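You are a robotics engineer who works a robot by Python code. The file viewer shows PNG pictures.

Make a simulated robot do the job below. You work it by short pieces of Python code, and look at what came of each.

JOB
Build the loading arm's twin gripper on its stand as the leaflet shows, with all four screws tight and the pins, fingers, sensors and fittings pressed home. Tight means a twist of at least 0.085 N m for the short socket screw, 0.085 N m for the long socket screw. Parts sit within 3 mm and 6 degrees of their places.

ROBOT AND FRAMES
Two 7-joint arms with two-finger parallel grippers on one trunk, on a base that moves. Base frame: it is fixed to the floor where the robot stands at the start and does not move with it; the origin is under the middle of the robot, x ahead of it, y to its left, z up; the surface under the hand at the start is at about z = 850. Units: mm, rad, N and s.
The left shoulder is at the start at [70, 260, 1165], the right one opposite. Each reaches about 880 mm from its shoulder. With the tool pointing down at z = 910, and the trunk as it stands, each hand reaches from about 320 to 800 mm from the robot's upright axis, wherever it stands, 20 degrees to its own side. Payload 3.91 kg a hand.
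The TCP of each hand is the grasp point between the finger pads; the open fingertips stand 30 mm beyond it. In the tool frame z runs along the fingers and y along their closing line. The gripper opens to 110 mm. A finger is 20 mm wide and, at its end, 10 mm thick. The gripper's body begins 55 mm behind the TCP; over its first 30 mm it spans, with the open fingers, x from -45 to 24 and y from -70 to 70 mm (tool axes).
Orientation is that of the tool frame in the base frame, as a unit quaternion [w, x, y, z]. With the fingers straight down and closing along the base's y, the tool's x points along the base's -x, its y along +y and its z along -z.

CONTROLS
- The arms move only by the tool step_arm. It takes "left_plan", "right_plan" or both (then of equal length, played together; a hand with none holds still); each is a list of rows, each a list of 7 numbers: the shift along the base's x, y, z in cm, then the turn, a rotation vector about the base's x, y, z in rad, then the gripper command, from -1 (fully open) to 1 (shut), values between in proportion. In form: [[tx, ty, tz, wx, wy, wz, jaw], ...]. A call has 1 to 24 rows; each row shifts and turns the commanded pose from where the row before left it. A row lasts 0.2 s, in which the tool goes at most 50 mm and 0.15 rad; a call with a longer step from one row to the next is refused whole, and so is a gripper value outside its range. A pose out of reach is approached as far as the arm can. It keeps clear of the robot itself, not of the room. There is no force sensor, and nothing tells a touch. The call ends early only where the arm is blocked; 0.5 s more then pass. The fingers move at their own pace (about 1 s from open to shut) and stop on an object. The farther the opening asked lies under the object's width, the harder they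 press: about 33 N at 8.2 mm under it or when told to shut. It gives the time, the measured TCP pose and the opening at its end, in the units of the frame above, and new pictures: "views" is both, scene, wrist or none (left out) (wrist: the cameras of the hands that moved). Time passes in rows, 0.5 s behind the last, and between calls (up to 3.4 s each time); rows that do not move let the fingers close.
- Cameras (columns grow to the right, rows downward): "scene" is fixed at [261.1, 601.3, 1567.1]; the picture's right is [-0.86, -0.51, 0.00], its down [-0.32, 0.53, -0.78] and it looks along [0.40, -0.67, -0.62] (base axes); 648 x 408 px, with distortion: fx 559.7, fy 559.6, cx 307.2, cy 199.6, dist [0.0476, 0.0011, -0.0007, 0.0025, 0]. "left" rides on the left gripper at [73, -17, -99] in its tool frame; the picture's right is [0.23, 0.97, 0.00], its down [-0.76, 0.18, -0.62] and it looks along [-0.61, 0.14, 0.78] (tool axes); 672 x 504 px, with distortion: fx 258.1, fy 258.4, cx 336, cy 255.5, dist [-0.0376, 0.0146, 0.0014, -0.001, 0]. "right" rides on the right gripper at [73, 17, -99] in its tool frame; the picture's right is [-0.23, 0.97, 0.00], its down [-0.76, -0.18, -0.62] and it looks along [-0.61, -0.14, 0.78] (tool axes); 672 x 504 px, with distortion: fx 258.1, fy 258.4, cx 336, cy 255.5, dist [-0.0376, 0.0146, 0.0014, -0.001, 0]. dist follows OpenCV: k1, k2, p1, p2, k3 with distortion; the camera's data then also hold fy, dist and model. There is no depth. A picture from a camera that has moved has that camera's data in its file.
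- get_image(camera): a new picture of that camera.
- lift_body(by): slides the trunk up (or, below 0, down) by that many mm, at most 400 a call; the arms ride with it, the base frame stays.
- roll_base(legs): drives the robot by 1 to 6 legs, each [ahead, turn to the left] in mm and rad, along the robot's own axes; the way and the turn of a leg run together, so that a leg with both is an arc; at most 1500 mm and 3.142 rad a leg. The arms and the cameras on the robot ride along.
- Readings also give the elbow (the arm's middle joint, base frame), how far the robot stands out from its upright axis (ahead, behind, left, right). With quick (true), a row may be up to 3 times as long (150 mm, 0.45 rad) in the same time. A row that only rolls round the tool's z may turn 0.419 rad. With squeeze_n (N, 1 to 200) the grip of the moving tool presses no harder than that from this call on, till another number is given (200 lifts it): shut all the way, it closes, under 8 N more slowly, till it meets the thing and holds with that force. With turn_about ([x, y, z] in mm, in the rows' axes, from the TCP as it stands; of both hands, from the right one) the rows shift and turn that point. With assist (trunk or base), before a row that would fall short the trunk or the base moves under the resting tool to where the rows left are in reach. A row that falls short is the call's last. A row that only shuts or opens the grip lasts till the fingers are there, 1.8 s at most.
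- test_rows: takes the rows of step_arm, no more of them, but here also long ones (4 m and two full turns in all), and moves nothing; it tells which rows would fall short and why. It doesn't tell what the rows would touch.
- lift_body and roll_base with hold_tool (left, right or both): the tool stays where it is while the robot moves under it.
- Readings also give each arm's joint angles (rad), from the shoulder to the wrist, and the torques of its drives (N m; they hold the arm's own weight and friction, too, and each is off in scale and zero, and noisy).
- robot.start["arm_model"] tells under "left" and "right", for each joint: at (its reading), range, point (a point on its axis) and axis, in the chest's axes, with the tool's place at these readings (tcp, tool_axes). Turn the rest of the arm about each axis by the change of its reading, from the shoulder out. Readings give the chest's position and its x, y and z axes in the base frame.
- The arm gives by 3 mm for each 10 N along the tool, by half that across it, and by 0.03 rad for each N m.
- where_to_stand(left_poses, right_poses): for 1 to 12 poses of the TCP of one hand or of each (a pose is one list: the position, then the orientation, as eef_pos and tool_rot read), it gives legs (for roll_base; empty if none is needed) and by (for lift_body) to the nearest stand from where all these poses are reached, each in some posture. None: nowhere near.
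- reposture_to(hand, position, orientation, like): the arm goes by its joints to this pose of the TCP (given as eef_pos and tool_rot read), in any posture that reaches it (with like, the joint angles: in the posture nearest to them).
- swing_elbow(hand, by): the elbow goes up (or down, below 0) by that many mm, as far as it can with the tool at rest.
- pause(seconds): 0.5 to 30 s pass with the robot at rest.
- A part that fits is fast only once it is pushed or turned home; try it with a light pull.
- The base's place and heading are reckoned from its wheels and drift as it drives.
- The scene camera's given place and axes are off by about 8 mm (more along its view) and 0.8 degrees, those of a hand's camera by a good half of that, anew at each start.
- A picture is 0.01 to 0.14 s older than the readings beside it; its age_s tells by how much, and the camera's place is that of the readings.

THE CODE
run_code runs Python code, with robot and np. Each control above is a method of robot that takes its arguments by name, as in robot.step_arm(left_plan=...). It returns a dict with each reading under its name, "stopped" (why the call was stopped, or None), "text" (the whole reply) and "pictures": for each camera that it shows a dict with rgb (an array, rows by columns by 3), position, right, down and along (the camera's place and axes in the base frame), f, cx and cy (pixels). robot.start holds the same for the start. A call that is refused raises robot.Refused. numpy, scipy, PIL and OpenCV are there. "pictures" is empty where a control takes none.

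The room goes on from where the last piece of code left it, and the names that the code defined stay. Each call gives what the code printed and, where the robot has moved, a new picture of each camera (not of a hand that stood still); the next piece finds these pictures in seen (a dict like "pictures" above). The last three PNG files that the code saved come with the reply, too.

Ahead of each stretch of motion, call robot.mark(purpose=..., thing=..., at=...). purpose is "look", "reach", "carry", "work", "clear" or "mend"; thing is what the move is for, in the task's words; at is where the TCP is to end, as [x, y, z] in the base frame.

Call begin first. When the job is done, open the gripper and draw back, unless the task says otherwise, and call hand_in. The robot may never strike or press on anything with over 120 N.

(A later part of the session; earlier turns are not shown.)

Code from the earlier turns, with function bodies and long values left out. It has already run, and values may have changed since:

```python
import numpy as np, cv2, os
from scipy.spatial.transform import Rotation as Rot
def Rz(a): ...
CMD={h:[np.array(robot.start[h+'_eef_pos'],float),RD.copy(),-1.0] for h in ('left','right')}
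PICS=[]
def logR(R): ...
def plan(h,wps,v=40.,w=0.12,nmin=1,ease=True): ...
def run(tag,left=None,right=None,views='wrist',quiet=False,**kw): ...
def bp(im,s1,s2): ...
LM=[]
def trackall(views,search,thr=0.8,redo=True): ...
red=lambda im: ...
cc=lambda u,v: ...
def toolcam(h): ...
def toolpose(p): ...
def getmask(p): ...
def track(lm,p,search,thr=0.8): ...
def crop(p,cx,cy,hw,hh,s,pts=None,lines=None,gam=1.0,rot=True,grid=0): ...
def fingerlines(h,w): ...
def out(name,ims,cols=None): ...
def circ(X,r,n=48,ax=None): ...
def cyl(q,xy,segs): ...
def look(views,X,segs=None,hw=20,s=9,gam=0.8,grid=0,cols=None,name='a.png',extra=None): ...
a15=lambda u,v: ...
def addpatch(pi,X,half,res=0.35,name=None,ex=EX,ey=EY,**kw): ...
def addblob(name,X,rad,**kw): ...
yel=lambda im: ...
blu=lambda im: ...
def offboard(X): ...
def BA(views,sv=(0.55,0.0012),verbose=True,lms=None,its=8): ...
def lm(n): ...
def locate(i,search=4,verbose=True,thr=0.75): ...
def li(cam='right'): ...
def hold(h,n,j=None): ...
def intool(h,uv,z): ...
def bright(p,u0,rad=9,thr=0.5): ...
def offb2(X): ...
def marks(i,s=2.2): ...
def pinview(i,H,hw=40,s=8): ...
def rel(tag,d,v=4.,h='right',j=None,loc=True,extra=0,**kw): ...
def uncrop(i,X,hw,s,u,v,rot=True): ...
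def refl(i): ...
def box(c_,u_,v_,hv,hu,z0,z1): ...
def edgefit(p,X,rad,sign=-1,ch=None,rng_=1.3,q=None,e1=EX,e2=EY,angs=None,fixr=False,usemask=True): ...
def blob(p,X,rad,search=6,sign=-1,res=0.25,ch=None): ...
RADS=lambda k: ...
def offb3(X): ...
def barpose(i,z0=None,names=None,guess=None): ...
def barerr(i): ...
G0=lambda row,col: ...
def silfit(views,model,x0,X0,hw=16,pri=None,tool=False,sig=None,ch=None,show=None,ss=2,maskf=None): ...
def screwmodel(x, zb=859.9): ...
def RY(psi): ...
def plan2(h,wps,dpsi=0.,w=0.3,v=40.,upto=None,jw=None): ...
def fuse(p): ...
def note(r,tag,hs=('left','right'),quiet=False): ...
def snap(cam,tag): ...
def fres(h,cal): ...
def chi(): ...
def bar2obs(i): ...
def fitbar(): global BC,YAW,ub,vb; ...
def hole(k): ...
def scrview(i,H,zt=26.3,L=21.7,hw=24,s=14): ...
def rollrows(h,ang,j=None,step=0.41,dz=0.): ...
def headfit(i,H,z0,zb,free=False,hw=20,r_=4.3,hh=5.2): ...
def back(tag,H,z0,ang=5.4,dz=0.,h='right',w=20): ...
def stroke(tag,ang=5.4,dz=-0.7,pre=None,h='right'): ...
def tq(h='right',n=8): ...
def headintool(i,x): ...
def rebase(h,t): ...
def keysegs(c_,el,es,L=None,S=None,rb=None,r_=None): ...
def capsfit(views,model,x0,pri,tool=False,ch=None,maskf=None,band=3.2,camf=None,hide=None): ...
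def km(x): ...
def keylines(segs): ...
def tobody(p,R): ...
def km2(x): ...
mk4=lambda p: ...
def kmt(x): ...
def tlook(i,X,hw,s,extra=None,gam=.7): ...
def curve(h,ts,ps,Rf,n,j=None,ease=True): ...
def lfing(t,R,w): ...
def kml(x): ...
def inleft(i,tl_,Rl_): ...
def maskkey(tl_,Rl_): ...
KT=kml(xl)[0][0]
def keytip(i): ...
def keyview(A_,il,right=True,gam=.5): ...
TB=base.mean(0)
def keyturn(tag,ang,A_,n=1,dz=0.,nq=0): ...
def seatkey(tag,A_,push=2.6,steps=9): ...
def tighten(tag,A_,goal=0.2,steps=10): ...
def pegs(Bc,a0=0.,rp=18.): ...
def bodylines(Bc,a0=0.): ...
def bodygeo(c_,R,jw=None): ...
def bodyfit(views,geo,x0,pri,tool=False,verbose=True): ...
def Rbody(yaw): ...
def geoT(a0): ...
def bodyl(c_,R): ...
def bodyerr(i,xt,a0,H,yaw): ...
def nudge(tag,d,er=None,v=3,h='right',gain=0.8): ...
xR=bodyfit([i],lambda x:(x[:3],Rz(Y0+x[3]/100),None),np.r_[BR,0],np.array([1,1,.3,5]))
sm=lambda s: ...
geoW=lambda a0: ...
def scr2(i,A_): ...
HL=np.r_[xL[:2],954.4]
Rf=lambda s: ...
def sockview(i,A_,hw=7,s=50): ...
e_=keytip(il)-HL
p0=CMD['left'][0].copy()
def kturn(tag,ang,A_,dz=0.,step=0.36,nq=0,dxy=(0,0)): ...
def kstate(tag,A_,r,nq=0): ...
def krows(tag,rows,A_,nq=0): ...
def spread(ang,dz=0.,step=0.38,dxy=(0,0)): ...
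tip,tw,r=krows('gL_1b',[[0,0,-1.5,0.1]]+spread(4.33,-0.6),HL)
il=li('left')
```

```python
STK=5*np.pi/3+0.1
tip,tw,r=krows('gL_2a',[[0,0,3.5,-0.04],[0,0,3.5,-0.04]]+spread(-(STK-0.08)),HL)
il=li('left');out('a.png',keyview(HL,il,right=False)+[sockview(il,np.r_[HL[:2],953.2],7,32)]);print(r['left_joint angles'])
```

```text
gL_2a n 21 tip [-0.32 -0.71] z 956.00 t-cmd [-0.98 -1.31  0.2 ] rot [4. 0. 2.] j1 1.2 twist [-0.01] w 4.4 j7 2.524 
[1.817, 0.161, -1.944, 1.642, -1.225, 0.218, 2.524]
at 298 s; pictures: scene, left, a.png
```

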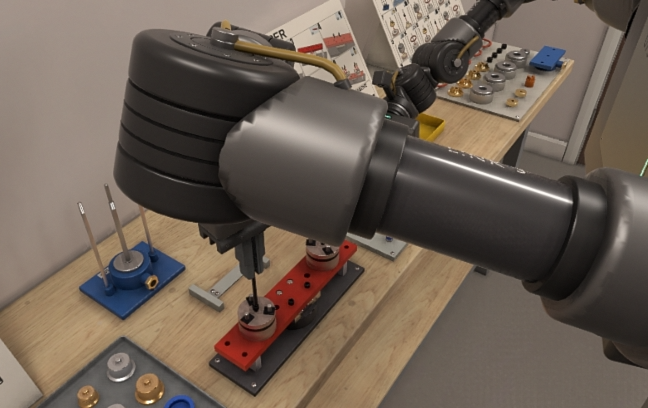

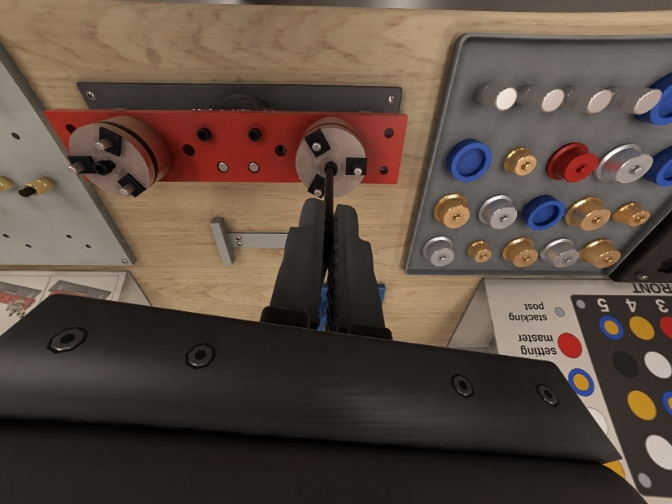

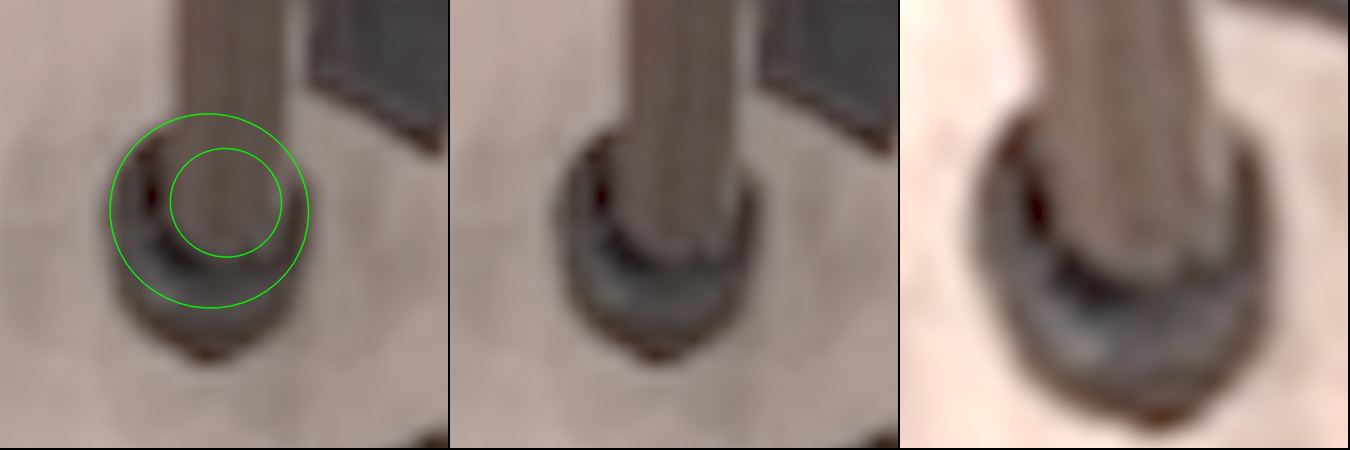

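```python
def kdown(tag,A_,zb,push=2.3,gain=0.8):
    il=li('left');tip=keytip(il);e_=(A_-tip)[:2]*gain;ct=CMD['left'][0]+CMD['left'][1]@KT;dz=zb-push-ct[2]
    return krows(tag,[[e_[0],e_[1],dz*.2,0],[0,0,dz*.27,0],[0,0,dz*.27,0],[0,0,dz*.26,0]],A_)
tip,tw,r=kdown('gL_2b',HL,950.2)
if tip[2]<951.3:
    tip,tw,r=krows('gL_2c',spread(STK,-0.67),HL)
il=li('left');out('a.png',keyview(HL,il,right=False))
```

```text
gL_2b n 21 tip [0.04 0.13] z 950.33 t-cmd [-0.63 -1.06  2.43] rot [4. 3. 3.] j1 -0.7 twist [-0.05] w 4.4 j7 2.512 
gL_2c n 13 tip [0.11 0.2 ] z 949.35 t-cmd [-1.76 -0.5   2.13] rot [ -1. -10.   6.] j1 -0.9 twist [0.06] w 4.4 j7 -2.677
at 302 s; pictures: scene, left, a.png
```

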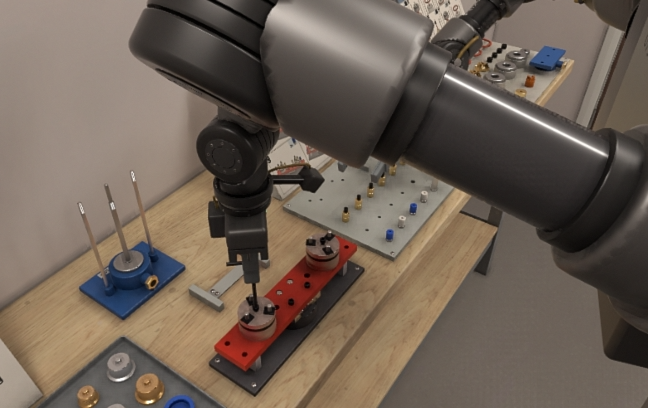

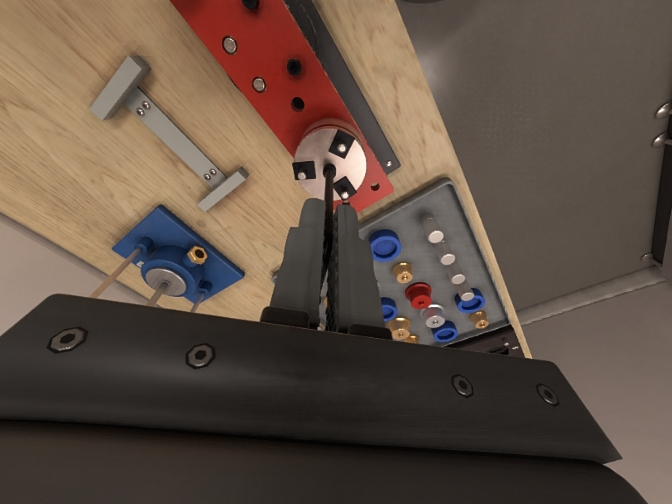

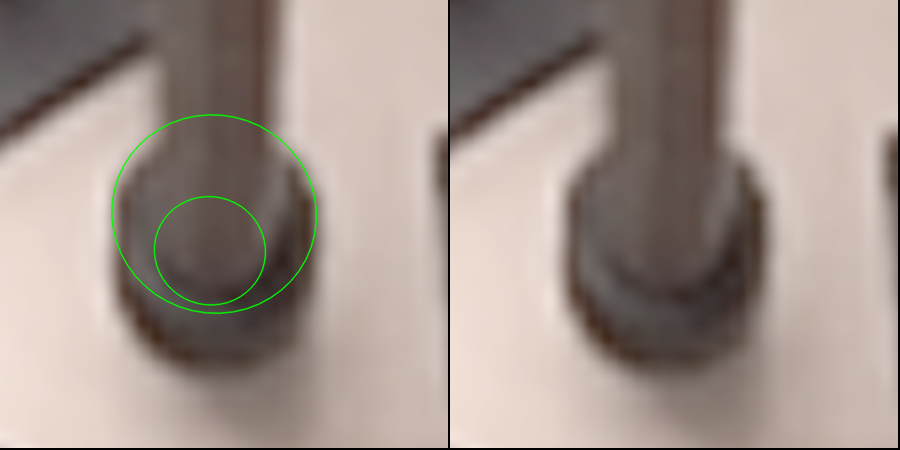

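```python
def kcycle(tag,A_,zb,ang=None):
    ct=CMD['left'][0]+CMD['left'][1]@KT;up=zb+5.3-ct[2]
    krows(tag+'a',[[0,0,up/2,-0.04],[0,0,up/2,-0.04]]+spread(-(STK-0.08)),A_)
    tip,tw,r=kdown(tag+'b',A_,zb)
    n=0
    if tip[2]>zb+1.0: print('NOT IN');return None
    if ang==0: return tip,tw,r
    a=STK if ang is None else ang
    return krows(tag+'c',spread(a,-0.8*a/6.283),A_)
zb=949.45
for k in (3,4,5):
    o=kcycle('gL_%d'%k,HL,zb)
    if o is None: break
    tip,tw,r=o;zb=0.5*(zb-0.667)+0.5*tip[2];print('zb',zb)
    if tw>0.12 or r['left_width']>4.8: break
il=li('left');out('a.png',keyview(HL,il,right=False))
```

```text
gL_3a n 20 tip [-0.14 -0.29] z 955.05 t-cmd [-1.14 -1.38  0.3 ] rot [ 3. -1.  1.] j1 0.7 twist [0.03] w 4.4 j7 2.525 
gL_3b n 21 tip [0.46 0.19] z 949.30 t-cmd [-0.96 -0.81  2.15] rot [-0. -4.  1.] j1 -1.3 twist [0.01] w 4.4 j7 2.524 
gL_3c n 13 tip [0.17 0.2 ] z 948.65 t-cmd [-1.24 -0.45  2.18] rot [-4. -4.  2.] j1 -1.0 twist [0.04] w 4.4 j7 -2.681 
zb 948.7182609887877
gL_4a n 22 tip [-0.95  1.71] z 955.25 t-cmd [-1.89  0.31  1.23] rot [4. 1. 3.] j1 1.8 twist [0.01] w 4.4 j7 2.513 
gL_4b n 22 tip [0.32 0.11] z 948.64 t-cmd [-1.56  0.2   2.22] rot [ 3. -1.  5.] j1 0.5 twist [0.05] w 4.4 j7 2.51 
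gL_4c n 12 tip [ 0.74 -0.48] z 947.73 t-cmd [-0.86 -0.04  1.99] rot [-1.  2.  9.] j1 1.6 twist [-0.02] w 4.5 j7 -2.697 
zb 947.889906261419
gL_5a n 23 tip [ 0.1  -0.16] z 955.39 t-cmd [-1.53 -0.08  2.2 ] rot [3. 2. 8.] j1 1.0 twist [0.03] w 4.4 j7 2.52 
gL_5b n 21 tip [ 0.35 -0.32] z 947.80 t-cmd [-1.04 -0.34  2.2 ] rot [3. 4. 4.] j1 1.6 twist [0.02] w 4.4 j7 2.512 
gL_5c n 12 tip [ 0.31 -0.42] z 946.88 t-cmd [-1.33 -0.25  1.97] rot [1. 1. 9.] j1 0.5 twist [-0.01] w 4.4 j7 -2.681 
zb 947.0518493376336
at 328 s; pictures: scene, a.png
```

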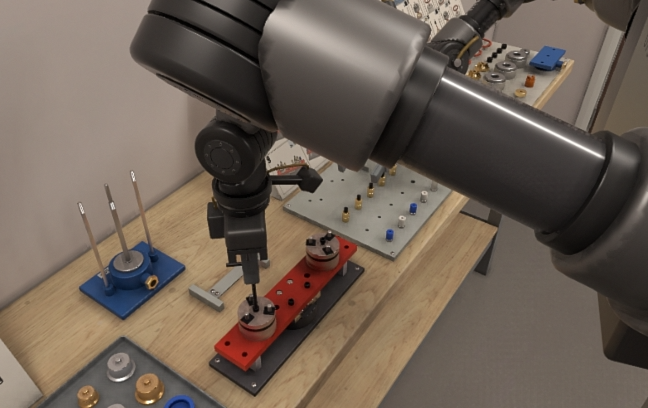

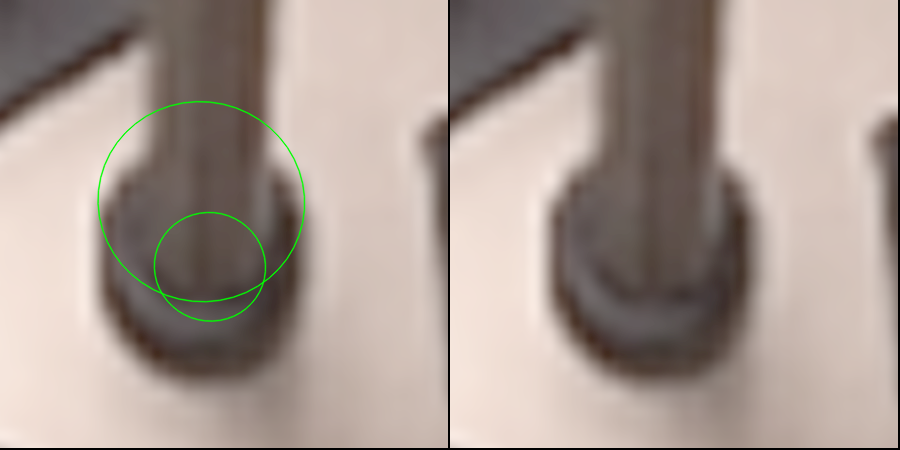

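```python
def kcycle(tag,A_,zb,ang=None,back=None):
    il=li('left');up=max(zb+5.3-keytip(il)[2],5.3)+1.5;bk=STK if back is None else back
    krows(tag+'a',[[0,0,up/2,-0.04],[0,0,up/2,-0.04]]+spread(-(bk-0.08)),A_)
    t,R=toolpose(PICS[li('left')]);CMD['left'][0][2]=t[2]
    tip,tw,r=kdown(tag+'b',A_,zb)
    if tip[2]>zb+1.0: print('NOT IN');return None
    if ang==0: return tip,tw,r
    a=STK if ang is None else ang
    return krows(tag+'c',spread(a,-1.0*a/6.283),A_)
o=kcycle('gL_6',HL,946.9,ang=0)
il=li('left');out('a.png',keyview(np.r_[HL[:2],949.8],il,right=True))
```

```text
gL_6a n 23 tip [ 1.13 -0.78] z 953.47 t-cmd [-0.21 -0.57  1.74] rot [0. 4. 8.] j1 1.1 twist [0.01] w 4.4 j7 2.519 
gL_6b n 21 tip [-0.04 -0.15] z 946.81 t-cmd [-0.98 -0.54  2.21] rot [-0. -1.  5.] j1 -1.3 twist [-0.03] w 4.4 j7 2.52
at 333 s; pictures: scene, left, a.png
```

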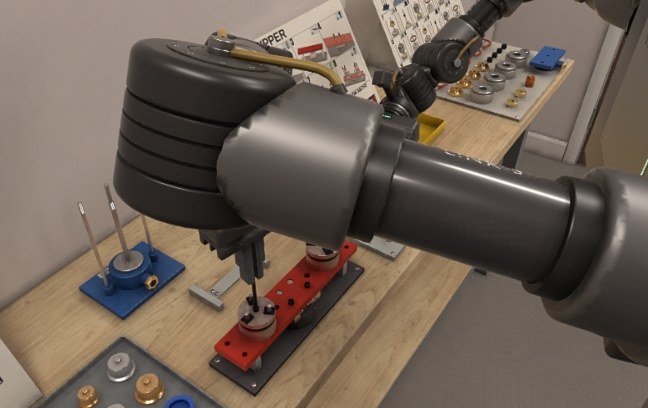

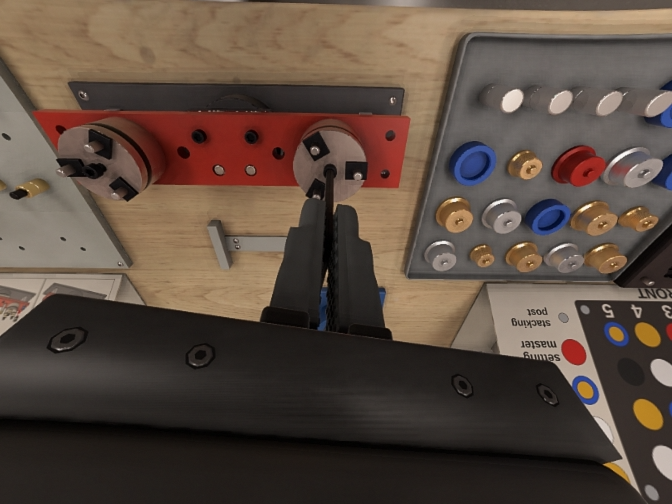

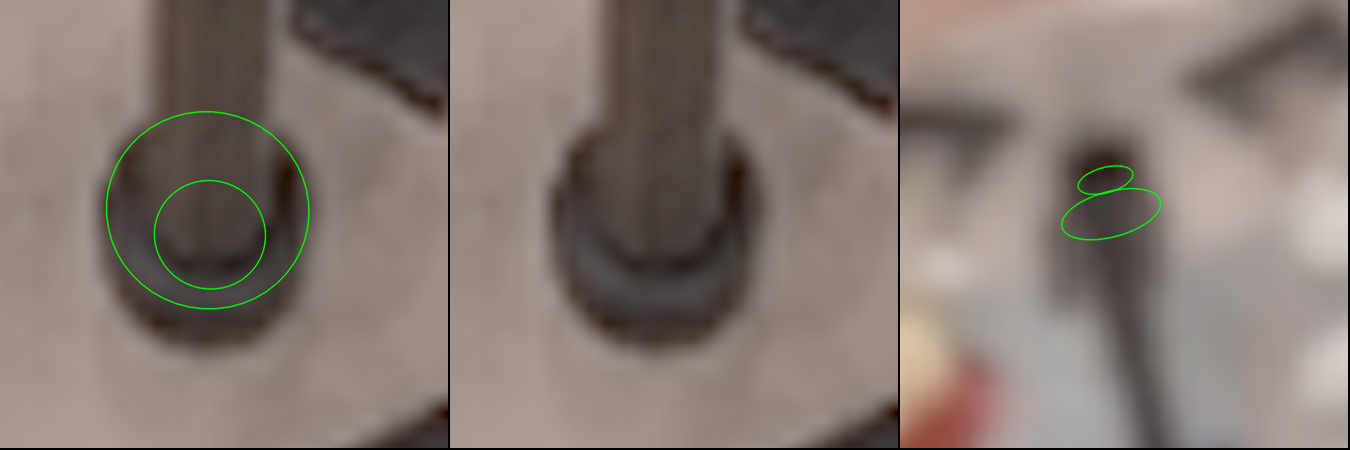

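```python
tip,tw,r=krows('gL_6c',spread(3.6,-0.5),HL)
k=0
while tw<0.09 and r['left_width']<4.7 and r['left_joint angles'][6]>-2.45:
    tip,tw,r=krows('gL_6d%d'%k,[[0,0,0,0.14]]*3,HL);k+=1
```

```text
gL_6c n 13 tip [ 0.12 -0.  ] z 946.27 t-cmd [-1.17 -0.15  2.17] rot [-3. -5.  8.] j1 -1.8 twist [0.01] w 4.4 j7 -0.969 
gL_6d0 n 13 tip [0.22 0.14] z 946.20 t-cmd [-0.11  0.24  2.09] rot [-5.  5.  2.] j1 -0.2 twist [-0.01] w 4.4 j7 -1.405 
gL_6d1 n 7 tip [-0.13  0.14] z 945.58 t-cmd [-1.52 -0.14  1.48] rot [-1. -6.  6.] j1 -0.4 twist [0.05] w 4.4 j7 -1.81 
gL_6d2 n 6 tip [-0.12  0.22] z 945.95 t-cmd [-1.35 -0.42  1.86] rot [ 2. -4.  1.] j1 -0.6 twist [-0.02] w 4.4 j7 -2.236 
gL_6d3 n 13 tip [0.04 0.1 ] z 946.05 t-cmd [-1.5  -0.18  1.96] rot [-1. -8.  1.] j1 -2.1 twist [0.04] w 4.4 j7 -2.63
at 340 s; pictures: scene, left
```

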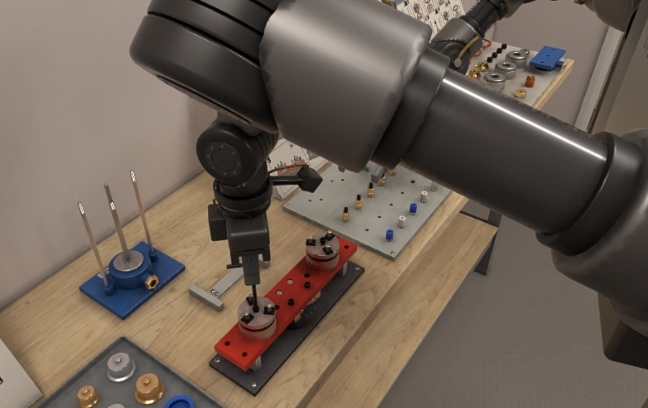

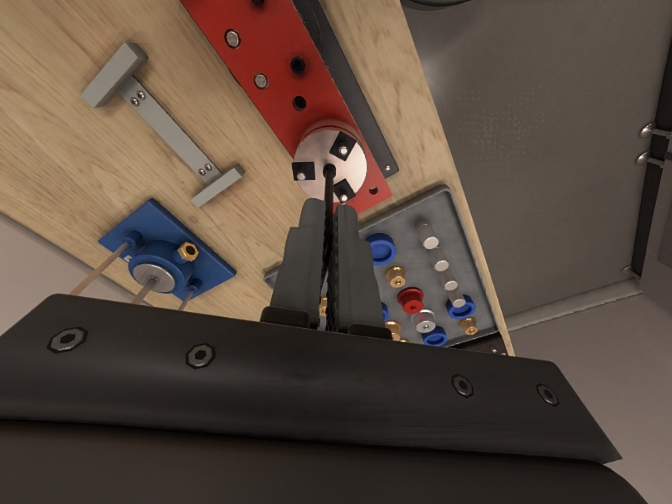

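```python
o=kcycle('gL_7',HL,946.0,ang=0,back=4*np.pi/3+0.1)
k=0
if o is not None:
    tip,tw,r=o;tw=0
    while tw<0.08 and r['left_width']<4.7 and r['left_joint angles'][6]>-2.2:
        tip,tw,r=krows('gL_7d%d'%k,[[0,0,0,0.14]]*2,HL);k+=1
```

```text
gL_7a n 20 tip [-0.96  1.02] z 950.68 t-cmd [-2.05  0.44 -0.22] rot [ 2. -3.  9.] j1 1.6 twist [0.03] w 4.4 j7 1.548 
gL_7b n 21 tip [ 0.39 -0.14] z 946.05 t-cmd [-1.41 -0.03  2.35] rot [ 3. -2.  6.] j1 -1.3 twist [-0.] w 4.4 j7 1.539 
gL_7d0 n 23 tip [ 0.33 -0.2 ] z 945.86 t-cmd [-1.16 -0.2   2.15] rot [ 4.  1. 13.] j1 -1.2 twist [0.04] w 4.4 j7 1.276 
gL_7d1 n 18 tip [ 0.31 -0.37] z 945.86 t-cmd [-1.54 -0.14  2.16] rot [ 2. -3. 11.] j1 -1.0 twist [0.13] w 4.4 j7 1.012
at 347 s; pictures: scene, left
```

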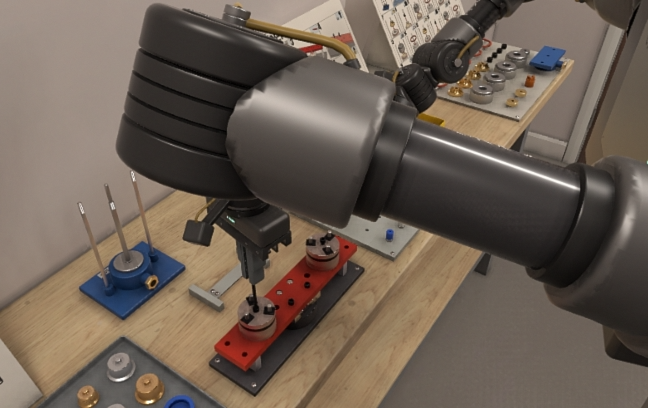

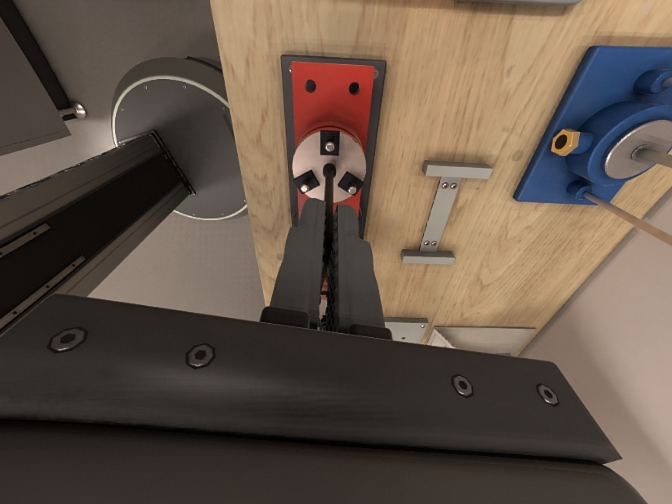

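```python
for k in range(4):
    tip,tw,r=krows('gL_7t%d'%k,[[0,0,0,0.08]],HL,nq=2)
    if tw>0.185 or r['left_width']>5.2: break
il=li('left');out('a.png',keyview(np.r_[HL[:2],948.8],il,right=True))
```

```text
gL_7t0 n 17 tip [ 0.22 -0.33] z 946.13 t-cmd [-1.41 -0.11  2.43] rot [ 2. -1. 11.] j1 0.1 twist [0.15 0.14 0.13] w 4.5 j7 0.934 
gL_7t1 n 17 tip [ 0.03 -0.43] z 945.99 t-cmd [-1.54 -0.21  2.29] rot [ 2.  0. 16.] j1 0.3 twist [0.24 0.16 0.12] w 4.5 j7 0.86 
gL_7t2 n 17 tip [-0.05 -0.3 ] z 946.07 t-cmd [-1.34  0.01  2.37] rot [ 1.  3. 15.] j1 0.6 twist [0.16 0.22 0.2 ] w 4.5 j7 0.78
at 351 s; pictures: scene, left, a.png
```

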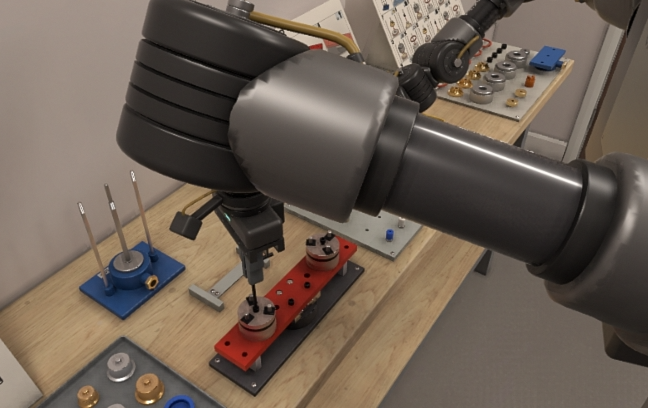

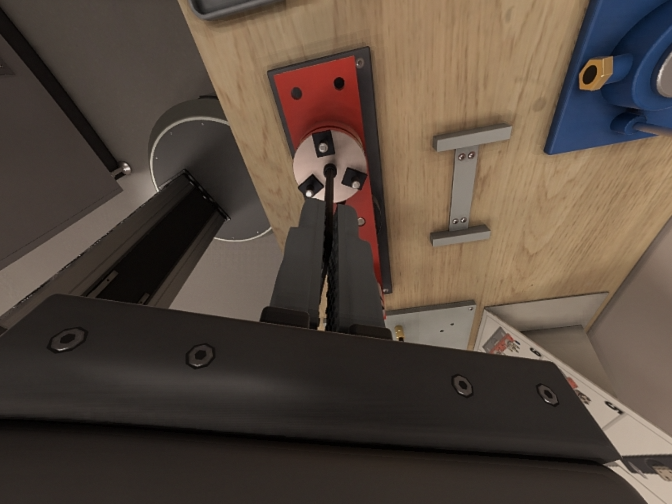

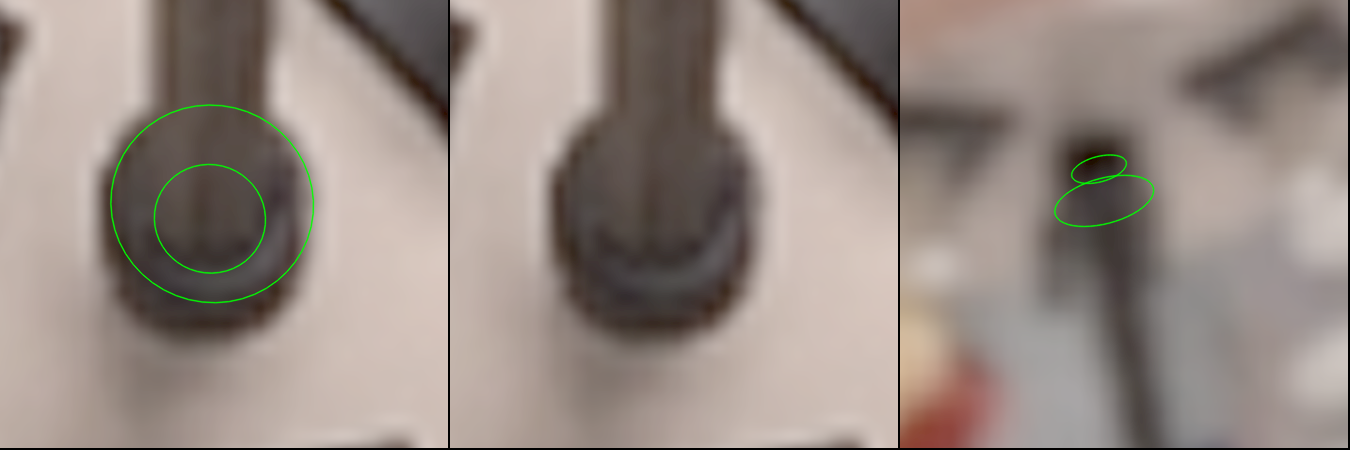

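```python
il=li('left');t,R=toolpose(PICS[il]);p0=CMD['left'][0].copy();R0=CMD['left'][1].copy();ps0=np.arctan2(-R0[1,0],-R0[0,0])%(2*np.pi)
HR=np.r_[xR[:2],953.3];PS1=5.72;R1=RY(PS1);PR=HR-R1@KT+[1.0,1.0,8]
robot.mark(purpose='carry',thing='hex key to the right long socket screw',at=[float(v) for v in PR])
rows=[[0,0,0.1,0,0,0.08,1.0],[0,0,0.5,0,0,0.02,1.0],[0,0,1.0,0,0,0,1.0]]
S0=[CMD['left'][0].copy(),CMD['left'][1].copy(),1.0];CMD['left'][0]=p0+[0,0,16];CMD['left'][1]=Rz(0.1)@R0;Ra=CMD['left'][1].copy();e0=logR(Ra@RY(ps0+0.1).T)
rows+=curve('left',[0,.2,.8,1],[p0+[0,0,16],p0+[-2,-15,32],PR+[2,20,14],PR],lambda s:Rot.from_rotvec(e0*(1-s)).as_matrix()@RY(ps0+0.1+(PS1-ps0-0.1)*min(1,s/0.9)),9)
CMD['left']=S0
print(ps0,robot.test_rows(left_plan=rows+[[0,0,-1.5,0,0,-5.3,1.0]])['text'])
```

```text
left max step 3.6 0.22
4.184777960769373 every row is in reach
at 351 s; pictures: scene
```

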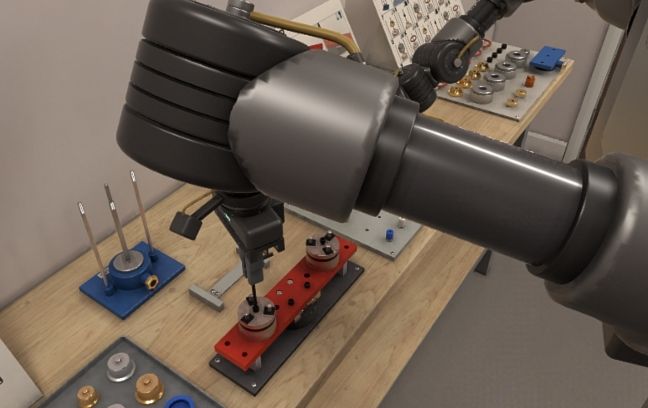

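```python
r=run('gR_a',left=rows,quick=True);il=li('left');locate(il,search=6);print(keytip(il)-HR,r['left_joint angles'])
ims=[sockview(il,HR)]
for k in range(3):
    snap('left','sock');j=li('left');PICS[j]['dv']=PICS[il]['dv'];ims.append(sockview(j,HR))
m=np.mean(ims,0).astype(np.uint8);m2=m.copy()
P=np.array([[350+50*2.5*np.sin(k*np.pi/3),350+50*2.5*np.cos(k*np.pi/3)] for k in range(6)]).astype(np.int32);cv2.polylines(m2,[P],True,(0,255,0),1)
out('a.png',[m,m2])
```

```text
gR_a left cmd [ 579.8   38.6 1055.3] d [-0.8 -1.6  2.3] dr(mrad) [ 0. -0.  4.] w 4.5 q [ 1.83 -0.22 -1.9   1.44 -1.22  0.3   2.47] camd [-2.21 -0.09  1.45]
loc 208 gR_a 20 med 0.13 max 0.35 dv [ 0.54  0.12 -0.08 -0.67  0.19  0.85] tool [ 578.88   38.16 1057.07] -cmd [-0.93 -0.43  1.72] rot [1.64 0.11 3.69]
[0.06 0.72 9.72] [1.827, -0.223, -1.897, 1.443, -1.22, 0.297, 2.473]
at 354 s; pictures: scene, left, a.png
```

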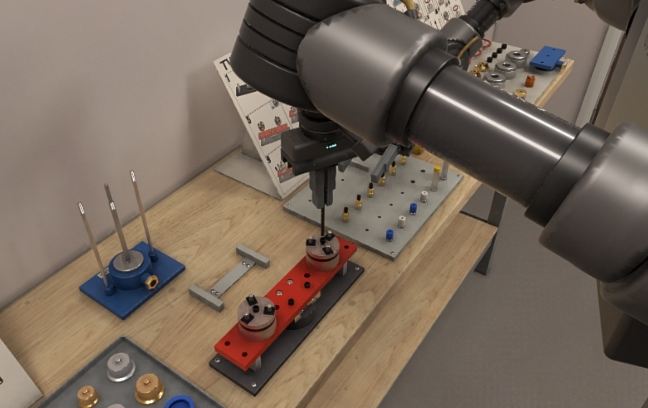

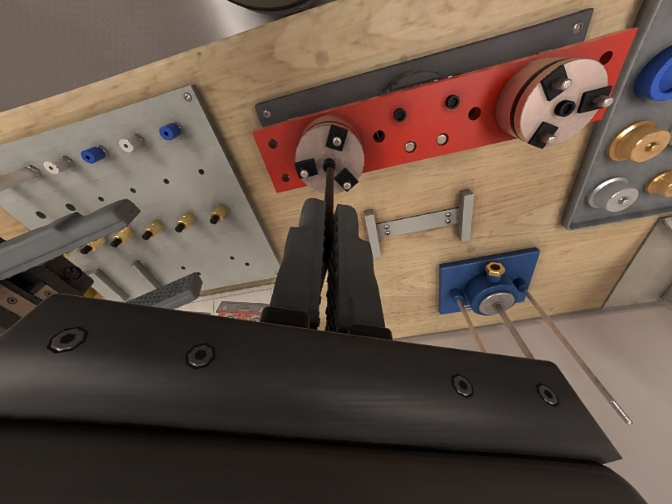

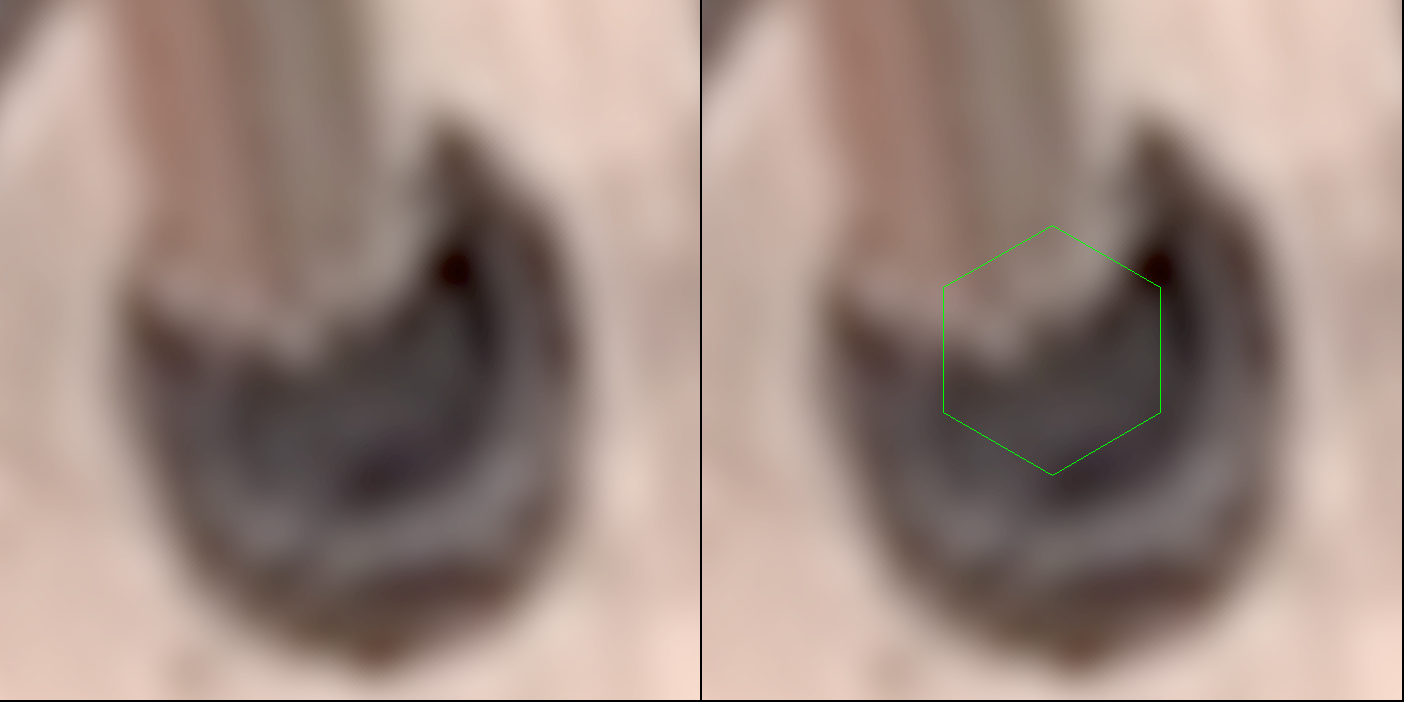

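```python
robot.mark(purpose='work',thing='right long socket screw',at=[float(PR[0]),float(PR[1]),1040.])
il=li('left');t,R=toolpose(PICS[il]);CMD['left'][0][2]=t[2];e_=(HR-keytip(il))
tip,tw,r=krows('gR_b',[[e_[0]*.4,e_[1]*.4,-3.5,0],[e_[0]*.4,e_[1]*.4,-3.5,0],[0,0,e_[2]+7+1.0,0]],HR)
tip,tw,r=kdown('gR_c',HR,950.4,push=1.0,gain=0.6)
il=li('left');out('a.png',keyview(HR,il,right=True))
```

```text
gR_b n 20 tip [0.09 0.04] z 953.48 t-cmd [-0.86 -0.29 -0.81] rot [-1.  0. 11.] j1 -0.6 twist [-0.] w 4.4 j7 2.478 
gR_c n 19 tip [0.16 0.16] z 950.86 t-cmd [-1.16 -0.06  1.46] rot [-2. -4. 12.] j1 -4.5 twist [-0.04] w 4.4 j7 2.48
at 357 s; pictures: scene, left, a.png
```

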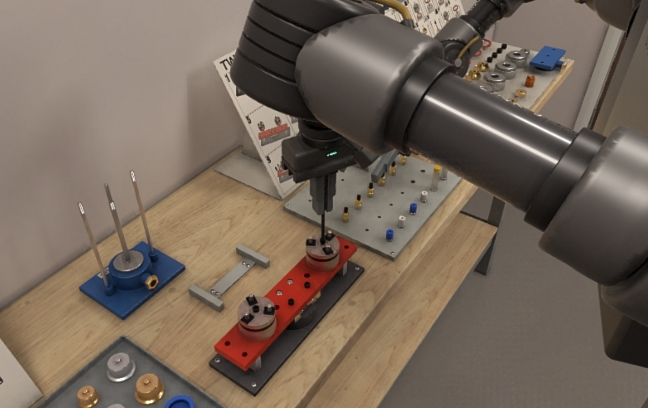

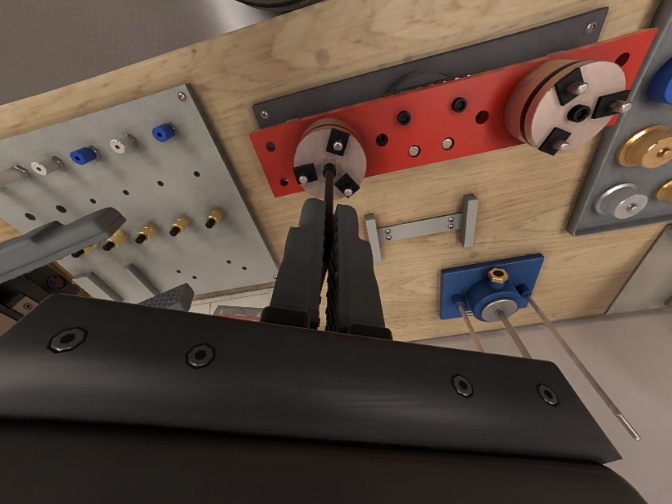

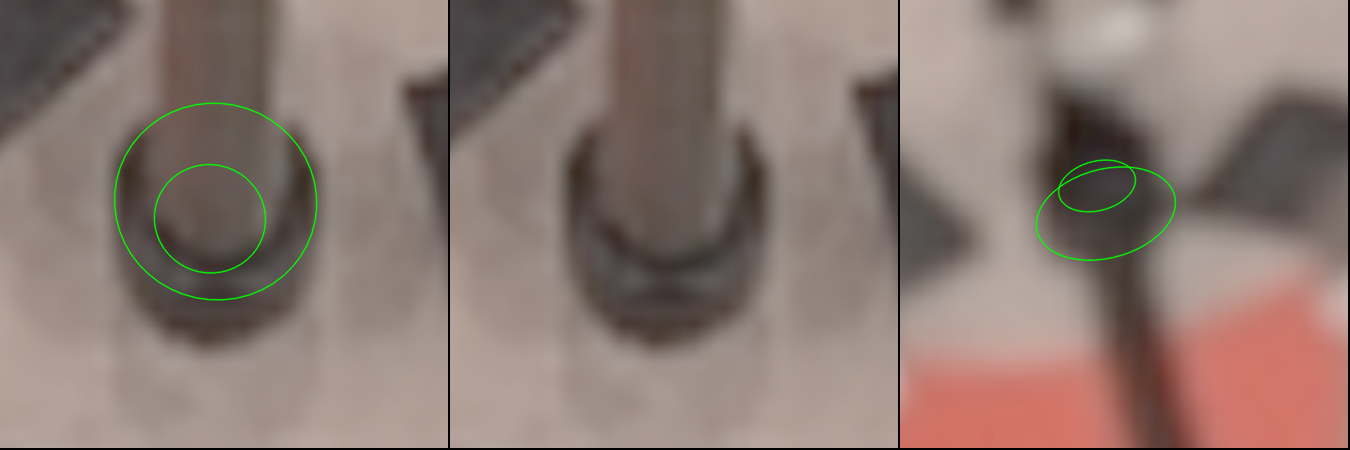

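```python
tip,tw,r=krows('gR_1',spread(STK,-0.85),HR);zb=0.5*(950.86-0.83)+0.5*tip[2]
for k in (2,3):
    o=kcycle('gR_%d'%k,HR,zb)
    if o is None: break
    tip,tw,r=o;zb=0.5*(zb-0.833)+0.5*tip[2];print('zb',zb)
    if tw>0.12 or r['left_width']>4.8: break
print(r['left_joint angles'])
il=li('left');out('a.png',keyview(np.r_[HR[:2],zb+2.9],il,right=True))
```

```text
gR_1 n 25 tip [-0.2   0.05] z 950.15 t-cmd [-1.34  0.26  1.6 ] rot [-6. -2. 11.] j1 -4.9 twist [0.07] w 4.4 j7 -2.716 
gR_2a n 20 tip [-0.23  0.22] z 952.60 t-cmd [-1.69 -0.16 -2.75] rot [-0. -6. 10.] j1 0.1 twist [0.02] w 4.4 j7 2.482 
gR_2b n 19 tip [-0.22  0.11] z 950.52 t-cmd [-1.74  0.37  2.73] rot [-5. -5.  7.] j1 -3.6 twist [-0.] w 4.4 j7 2.477 
gR_2c n 24 tip [-0.36  0.14] z 949.78 t-cmd [-1.34 -0.19  2.83] rot [1. 1. 8.] j1 -4.0 twist [-0.01] w 4.4 j7 -2.697 
zb 949.5159028322174
gR_3a n 21 tip [-0.83  0.65] z 954.61 t-cmd [-1.97  0.12  0.87] rot [ 3. -1. 12.] j1 -1.0 twist [-0.03] w 4.4 j7 2.47 
gR_3b n 19 tip [-0.06  0.08] z 949.77 t-cmd [-1.52  0.04  2.55] rot [ 4.  3. 10.] j1 -2.9 twist [-0.] w 4.4 j7 2.456 
gR_3c n 24 tip [-0.23 -0.41] z 948.93 t-cmd [-2.09 -0.08  2.56] rot [-0. -1. 11.] j1 -4.1 twist [0.01] w 4.4 j7 -2.7 
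zb 948.8050944867725
[1.965, -0.293, -2.169, 1.506, -0.873, 0.417, -2.7]
at 378 s; pictures: scene, left, a.png
```

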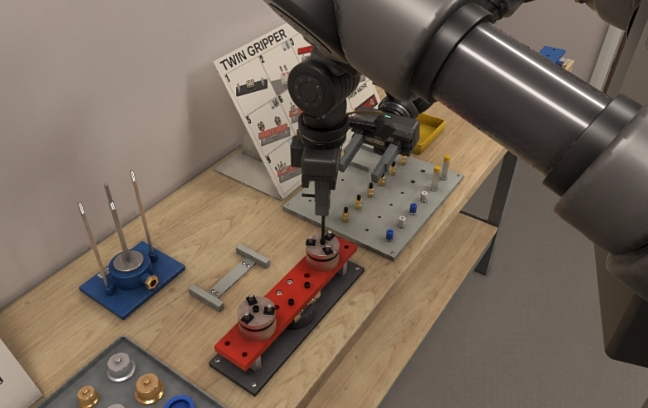

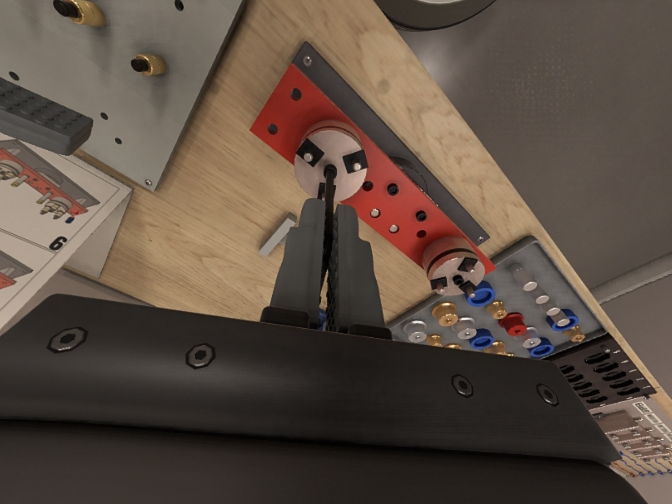

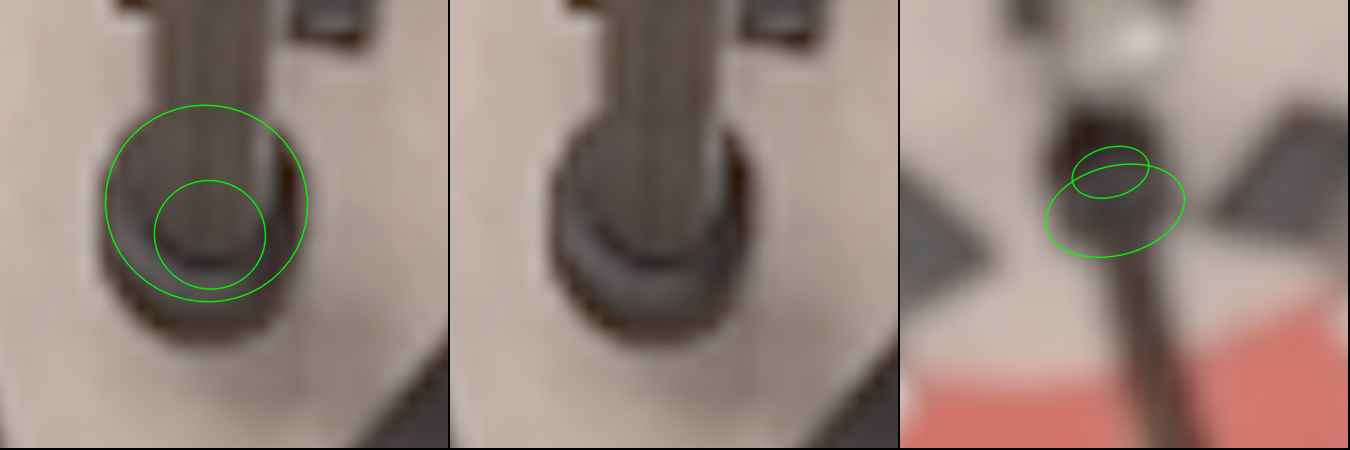

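```python
def kcycle(tag,A_,zb,ang=None,back=None):
    up=9.0;bk=STK if back is None else back
    krows(tag+'a',[[0,0,up/2,-0.04],[0,0,up/2,-0.04]]+spread(-(bk-0.08)),A_)
    t,R=toolpose(PICS[li('left')]);CMD['left'][0][2]=t[2]
    tip,tw,r=kdown(tag+'b',A_,zb,push=2.0)
    if tip[2]>zb+1.0: print('NOT IN');return None
    if ang==0: return tip,tw,r
    a=STK if ang is None else ang
    return krows(tag+'c',spread(a,-1.0*a/6.283),A_)
zb=948.9
for k in (4,5,6):
    o=kcycle('gR_%d'%k,HR,zb)
    if o is None: break
    tip,tw,r=o;zb=0.5*(zb-0.833)+0.5*tip[2];print('zb',zb)
    if tw>0.12 or r['left_width']>4.8 or zb<946.95: break
il=li('left');out('a.png',keyview(np.r_[HR[:2],zb+2.9],il,right=True))
```

```text
gR_4a n 20 tip [0.58 0.39] z 953.57 t-cmd [-1.34  0.32 -1.8 ] rot [ 4. -2.  7.] j1 -0.0 twist [0.01] w 4.4 j7 2.447 
gR_4b n 19 tip [-0.35  0.14] z 948.84 t-cmd [-1.61  0.23  1.94] rot [5. 0. 5.] j1 -2.1 twist [-0.03] w 4.4 j7 2.445 
gR_4c n 24 tip [-0.01 -0.09] z 948.08 t-cmd [-1.39  0.58  2.03] rot [-1. -1.  7.] j1 -2.8 twist [-0.02] w 4.4 j7 -2.721 
zb 948.0746414495859
gR_5a n 20 tip [-0.23  0.67] z 955.49 t-cmd [-1.59  0.93  0.44] rot [ 4. -1. 11.] j1 -1.1 twist [-0.01] w 4.4 j7 2.47 
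gR_5b n 20 tip [-0.02 -0.03] z 947.85 t-cmd [-1.48  0.66  1.77] rot [ 5.  0. 10.] j1 -2.9 twist [-0.05] w 4.4 j7 2.463 
gR_5c n 24 tip [ 0.07 -0.42] z 947.22 t-cmd [-1.64  0.79  1.99] rot [-1. -3. 13.] j1 -3.6 twist [0.03] w 4.5 j7 -2.69 
zb 947.2299518801635
gR_6a n 20 tip [-0.21 -0.14] z 953.88 t-cmd [-1.59  0.73 -0.34] rot [ 3.  1. 11.] j1 -0.8 twist [-0.] w 4.4 j7 2.459 
gR_6b n 20 tip [ 0.02 -0.16] z 946.97 t-cmd [-1.43  0.53  1.74] rot [4. 2. 7.] j1 -3.5 twist [0.07] w 4.5 j7 2.449 
gR_6c n 24 tip [ 0.39 -0.32] z 946.29 t-cmd [-0.81  0.17  1.91] rot [ 6.  5. 13.] j1 -2.9 twist [0.07] w 4.4 j7 -2.71 
zb 946.3437906123727
at 404 s; pictures: scene, a.png
```

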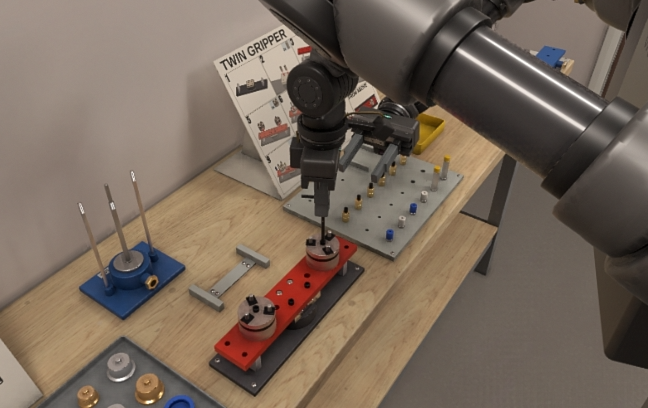

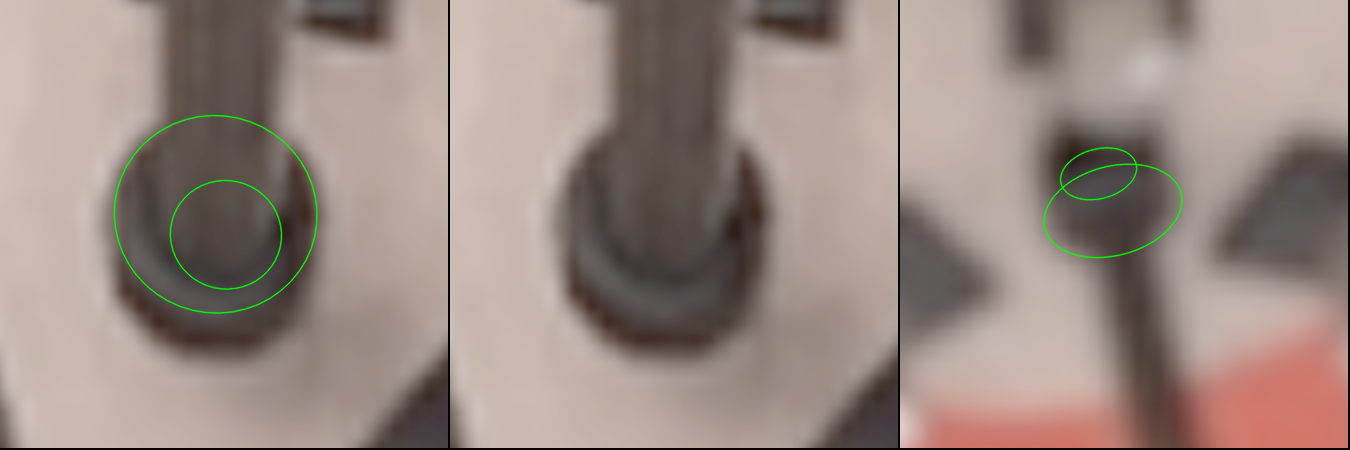

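```python
o=kcycle('gR_7',HR,946.3,ang=0,back=4*np.pi/3+0.1)
k=0
if o is not None:
    tip,tw,r=o;tw=0
    while tw<0.09 and r['left_width']<4.7 and r['left_joint angles'][6]>-2.2:
        tip,tw,r=krows('gR_7d%d'%k,[[0,0,0,0.14]]*2,HR);k+=1
```

```text
gR_7a n 19 tip [ 0.58 -0.16] z 952.83 t-cmd [-1.25  0.67 -0.55] rot [ 2. -2.  7.] j1 -0.2 twist [0.04] w 4.4 j7 1.428 
gR_7b n 19 tip [-0.22 -0.46] z 948.68 t-cmd [-1.92  0.22  4.38] rot [ 2. -6.  6.] j1 -4.9 twist [-0.06] w 4.4 j7 1.428 
NOT IN
at 409 s; pictures: scene, left
```

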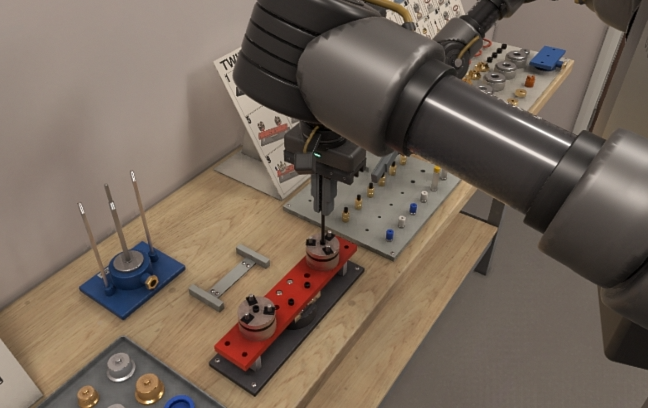

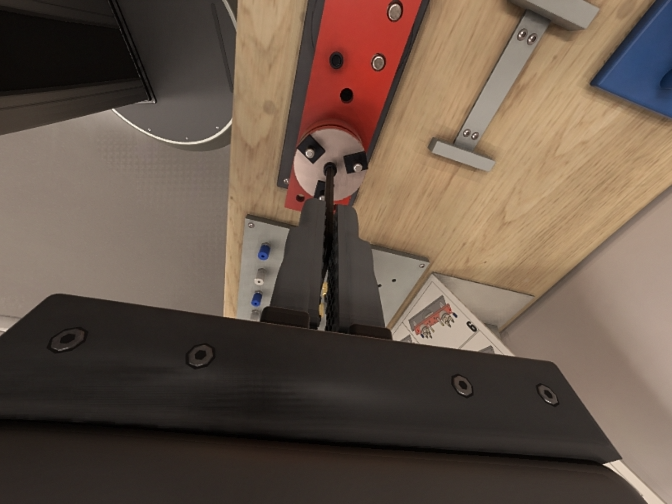

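```python
tip,tw,r=krows('gR_7e',[[0.3,0.5,1.5,0.03],[0,0,0,0.07]],HR);k=0
while tip[2]>947.3 and k<8:
    tip,tw,r=krows('gR_7f%d'%k,[[0,0,0,0.13]],HR);k+=1
```

```text
gR_7e n 20 tip [ 0.14 -0.44] z 948.64 t-cmd [-0.76  0.08  2.84] rot [-1.  6. 11.] j1 -2.3 twist [0.02] w 4.4 j7 1.326 
gR_7f0 n 22 tip [ 0.14 -0.55] z 946.11 t-cmd [-1.66 -0.78  0.3 ] rot [ 7. -4.  9.] j1 -1.4 twist [-0.03] w 4.4 j7 1.215
at 411 s; pictures: scene, left
```

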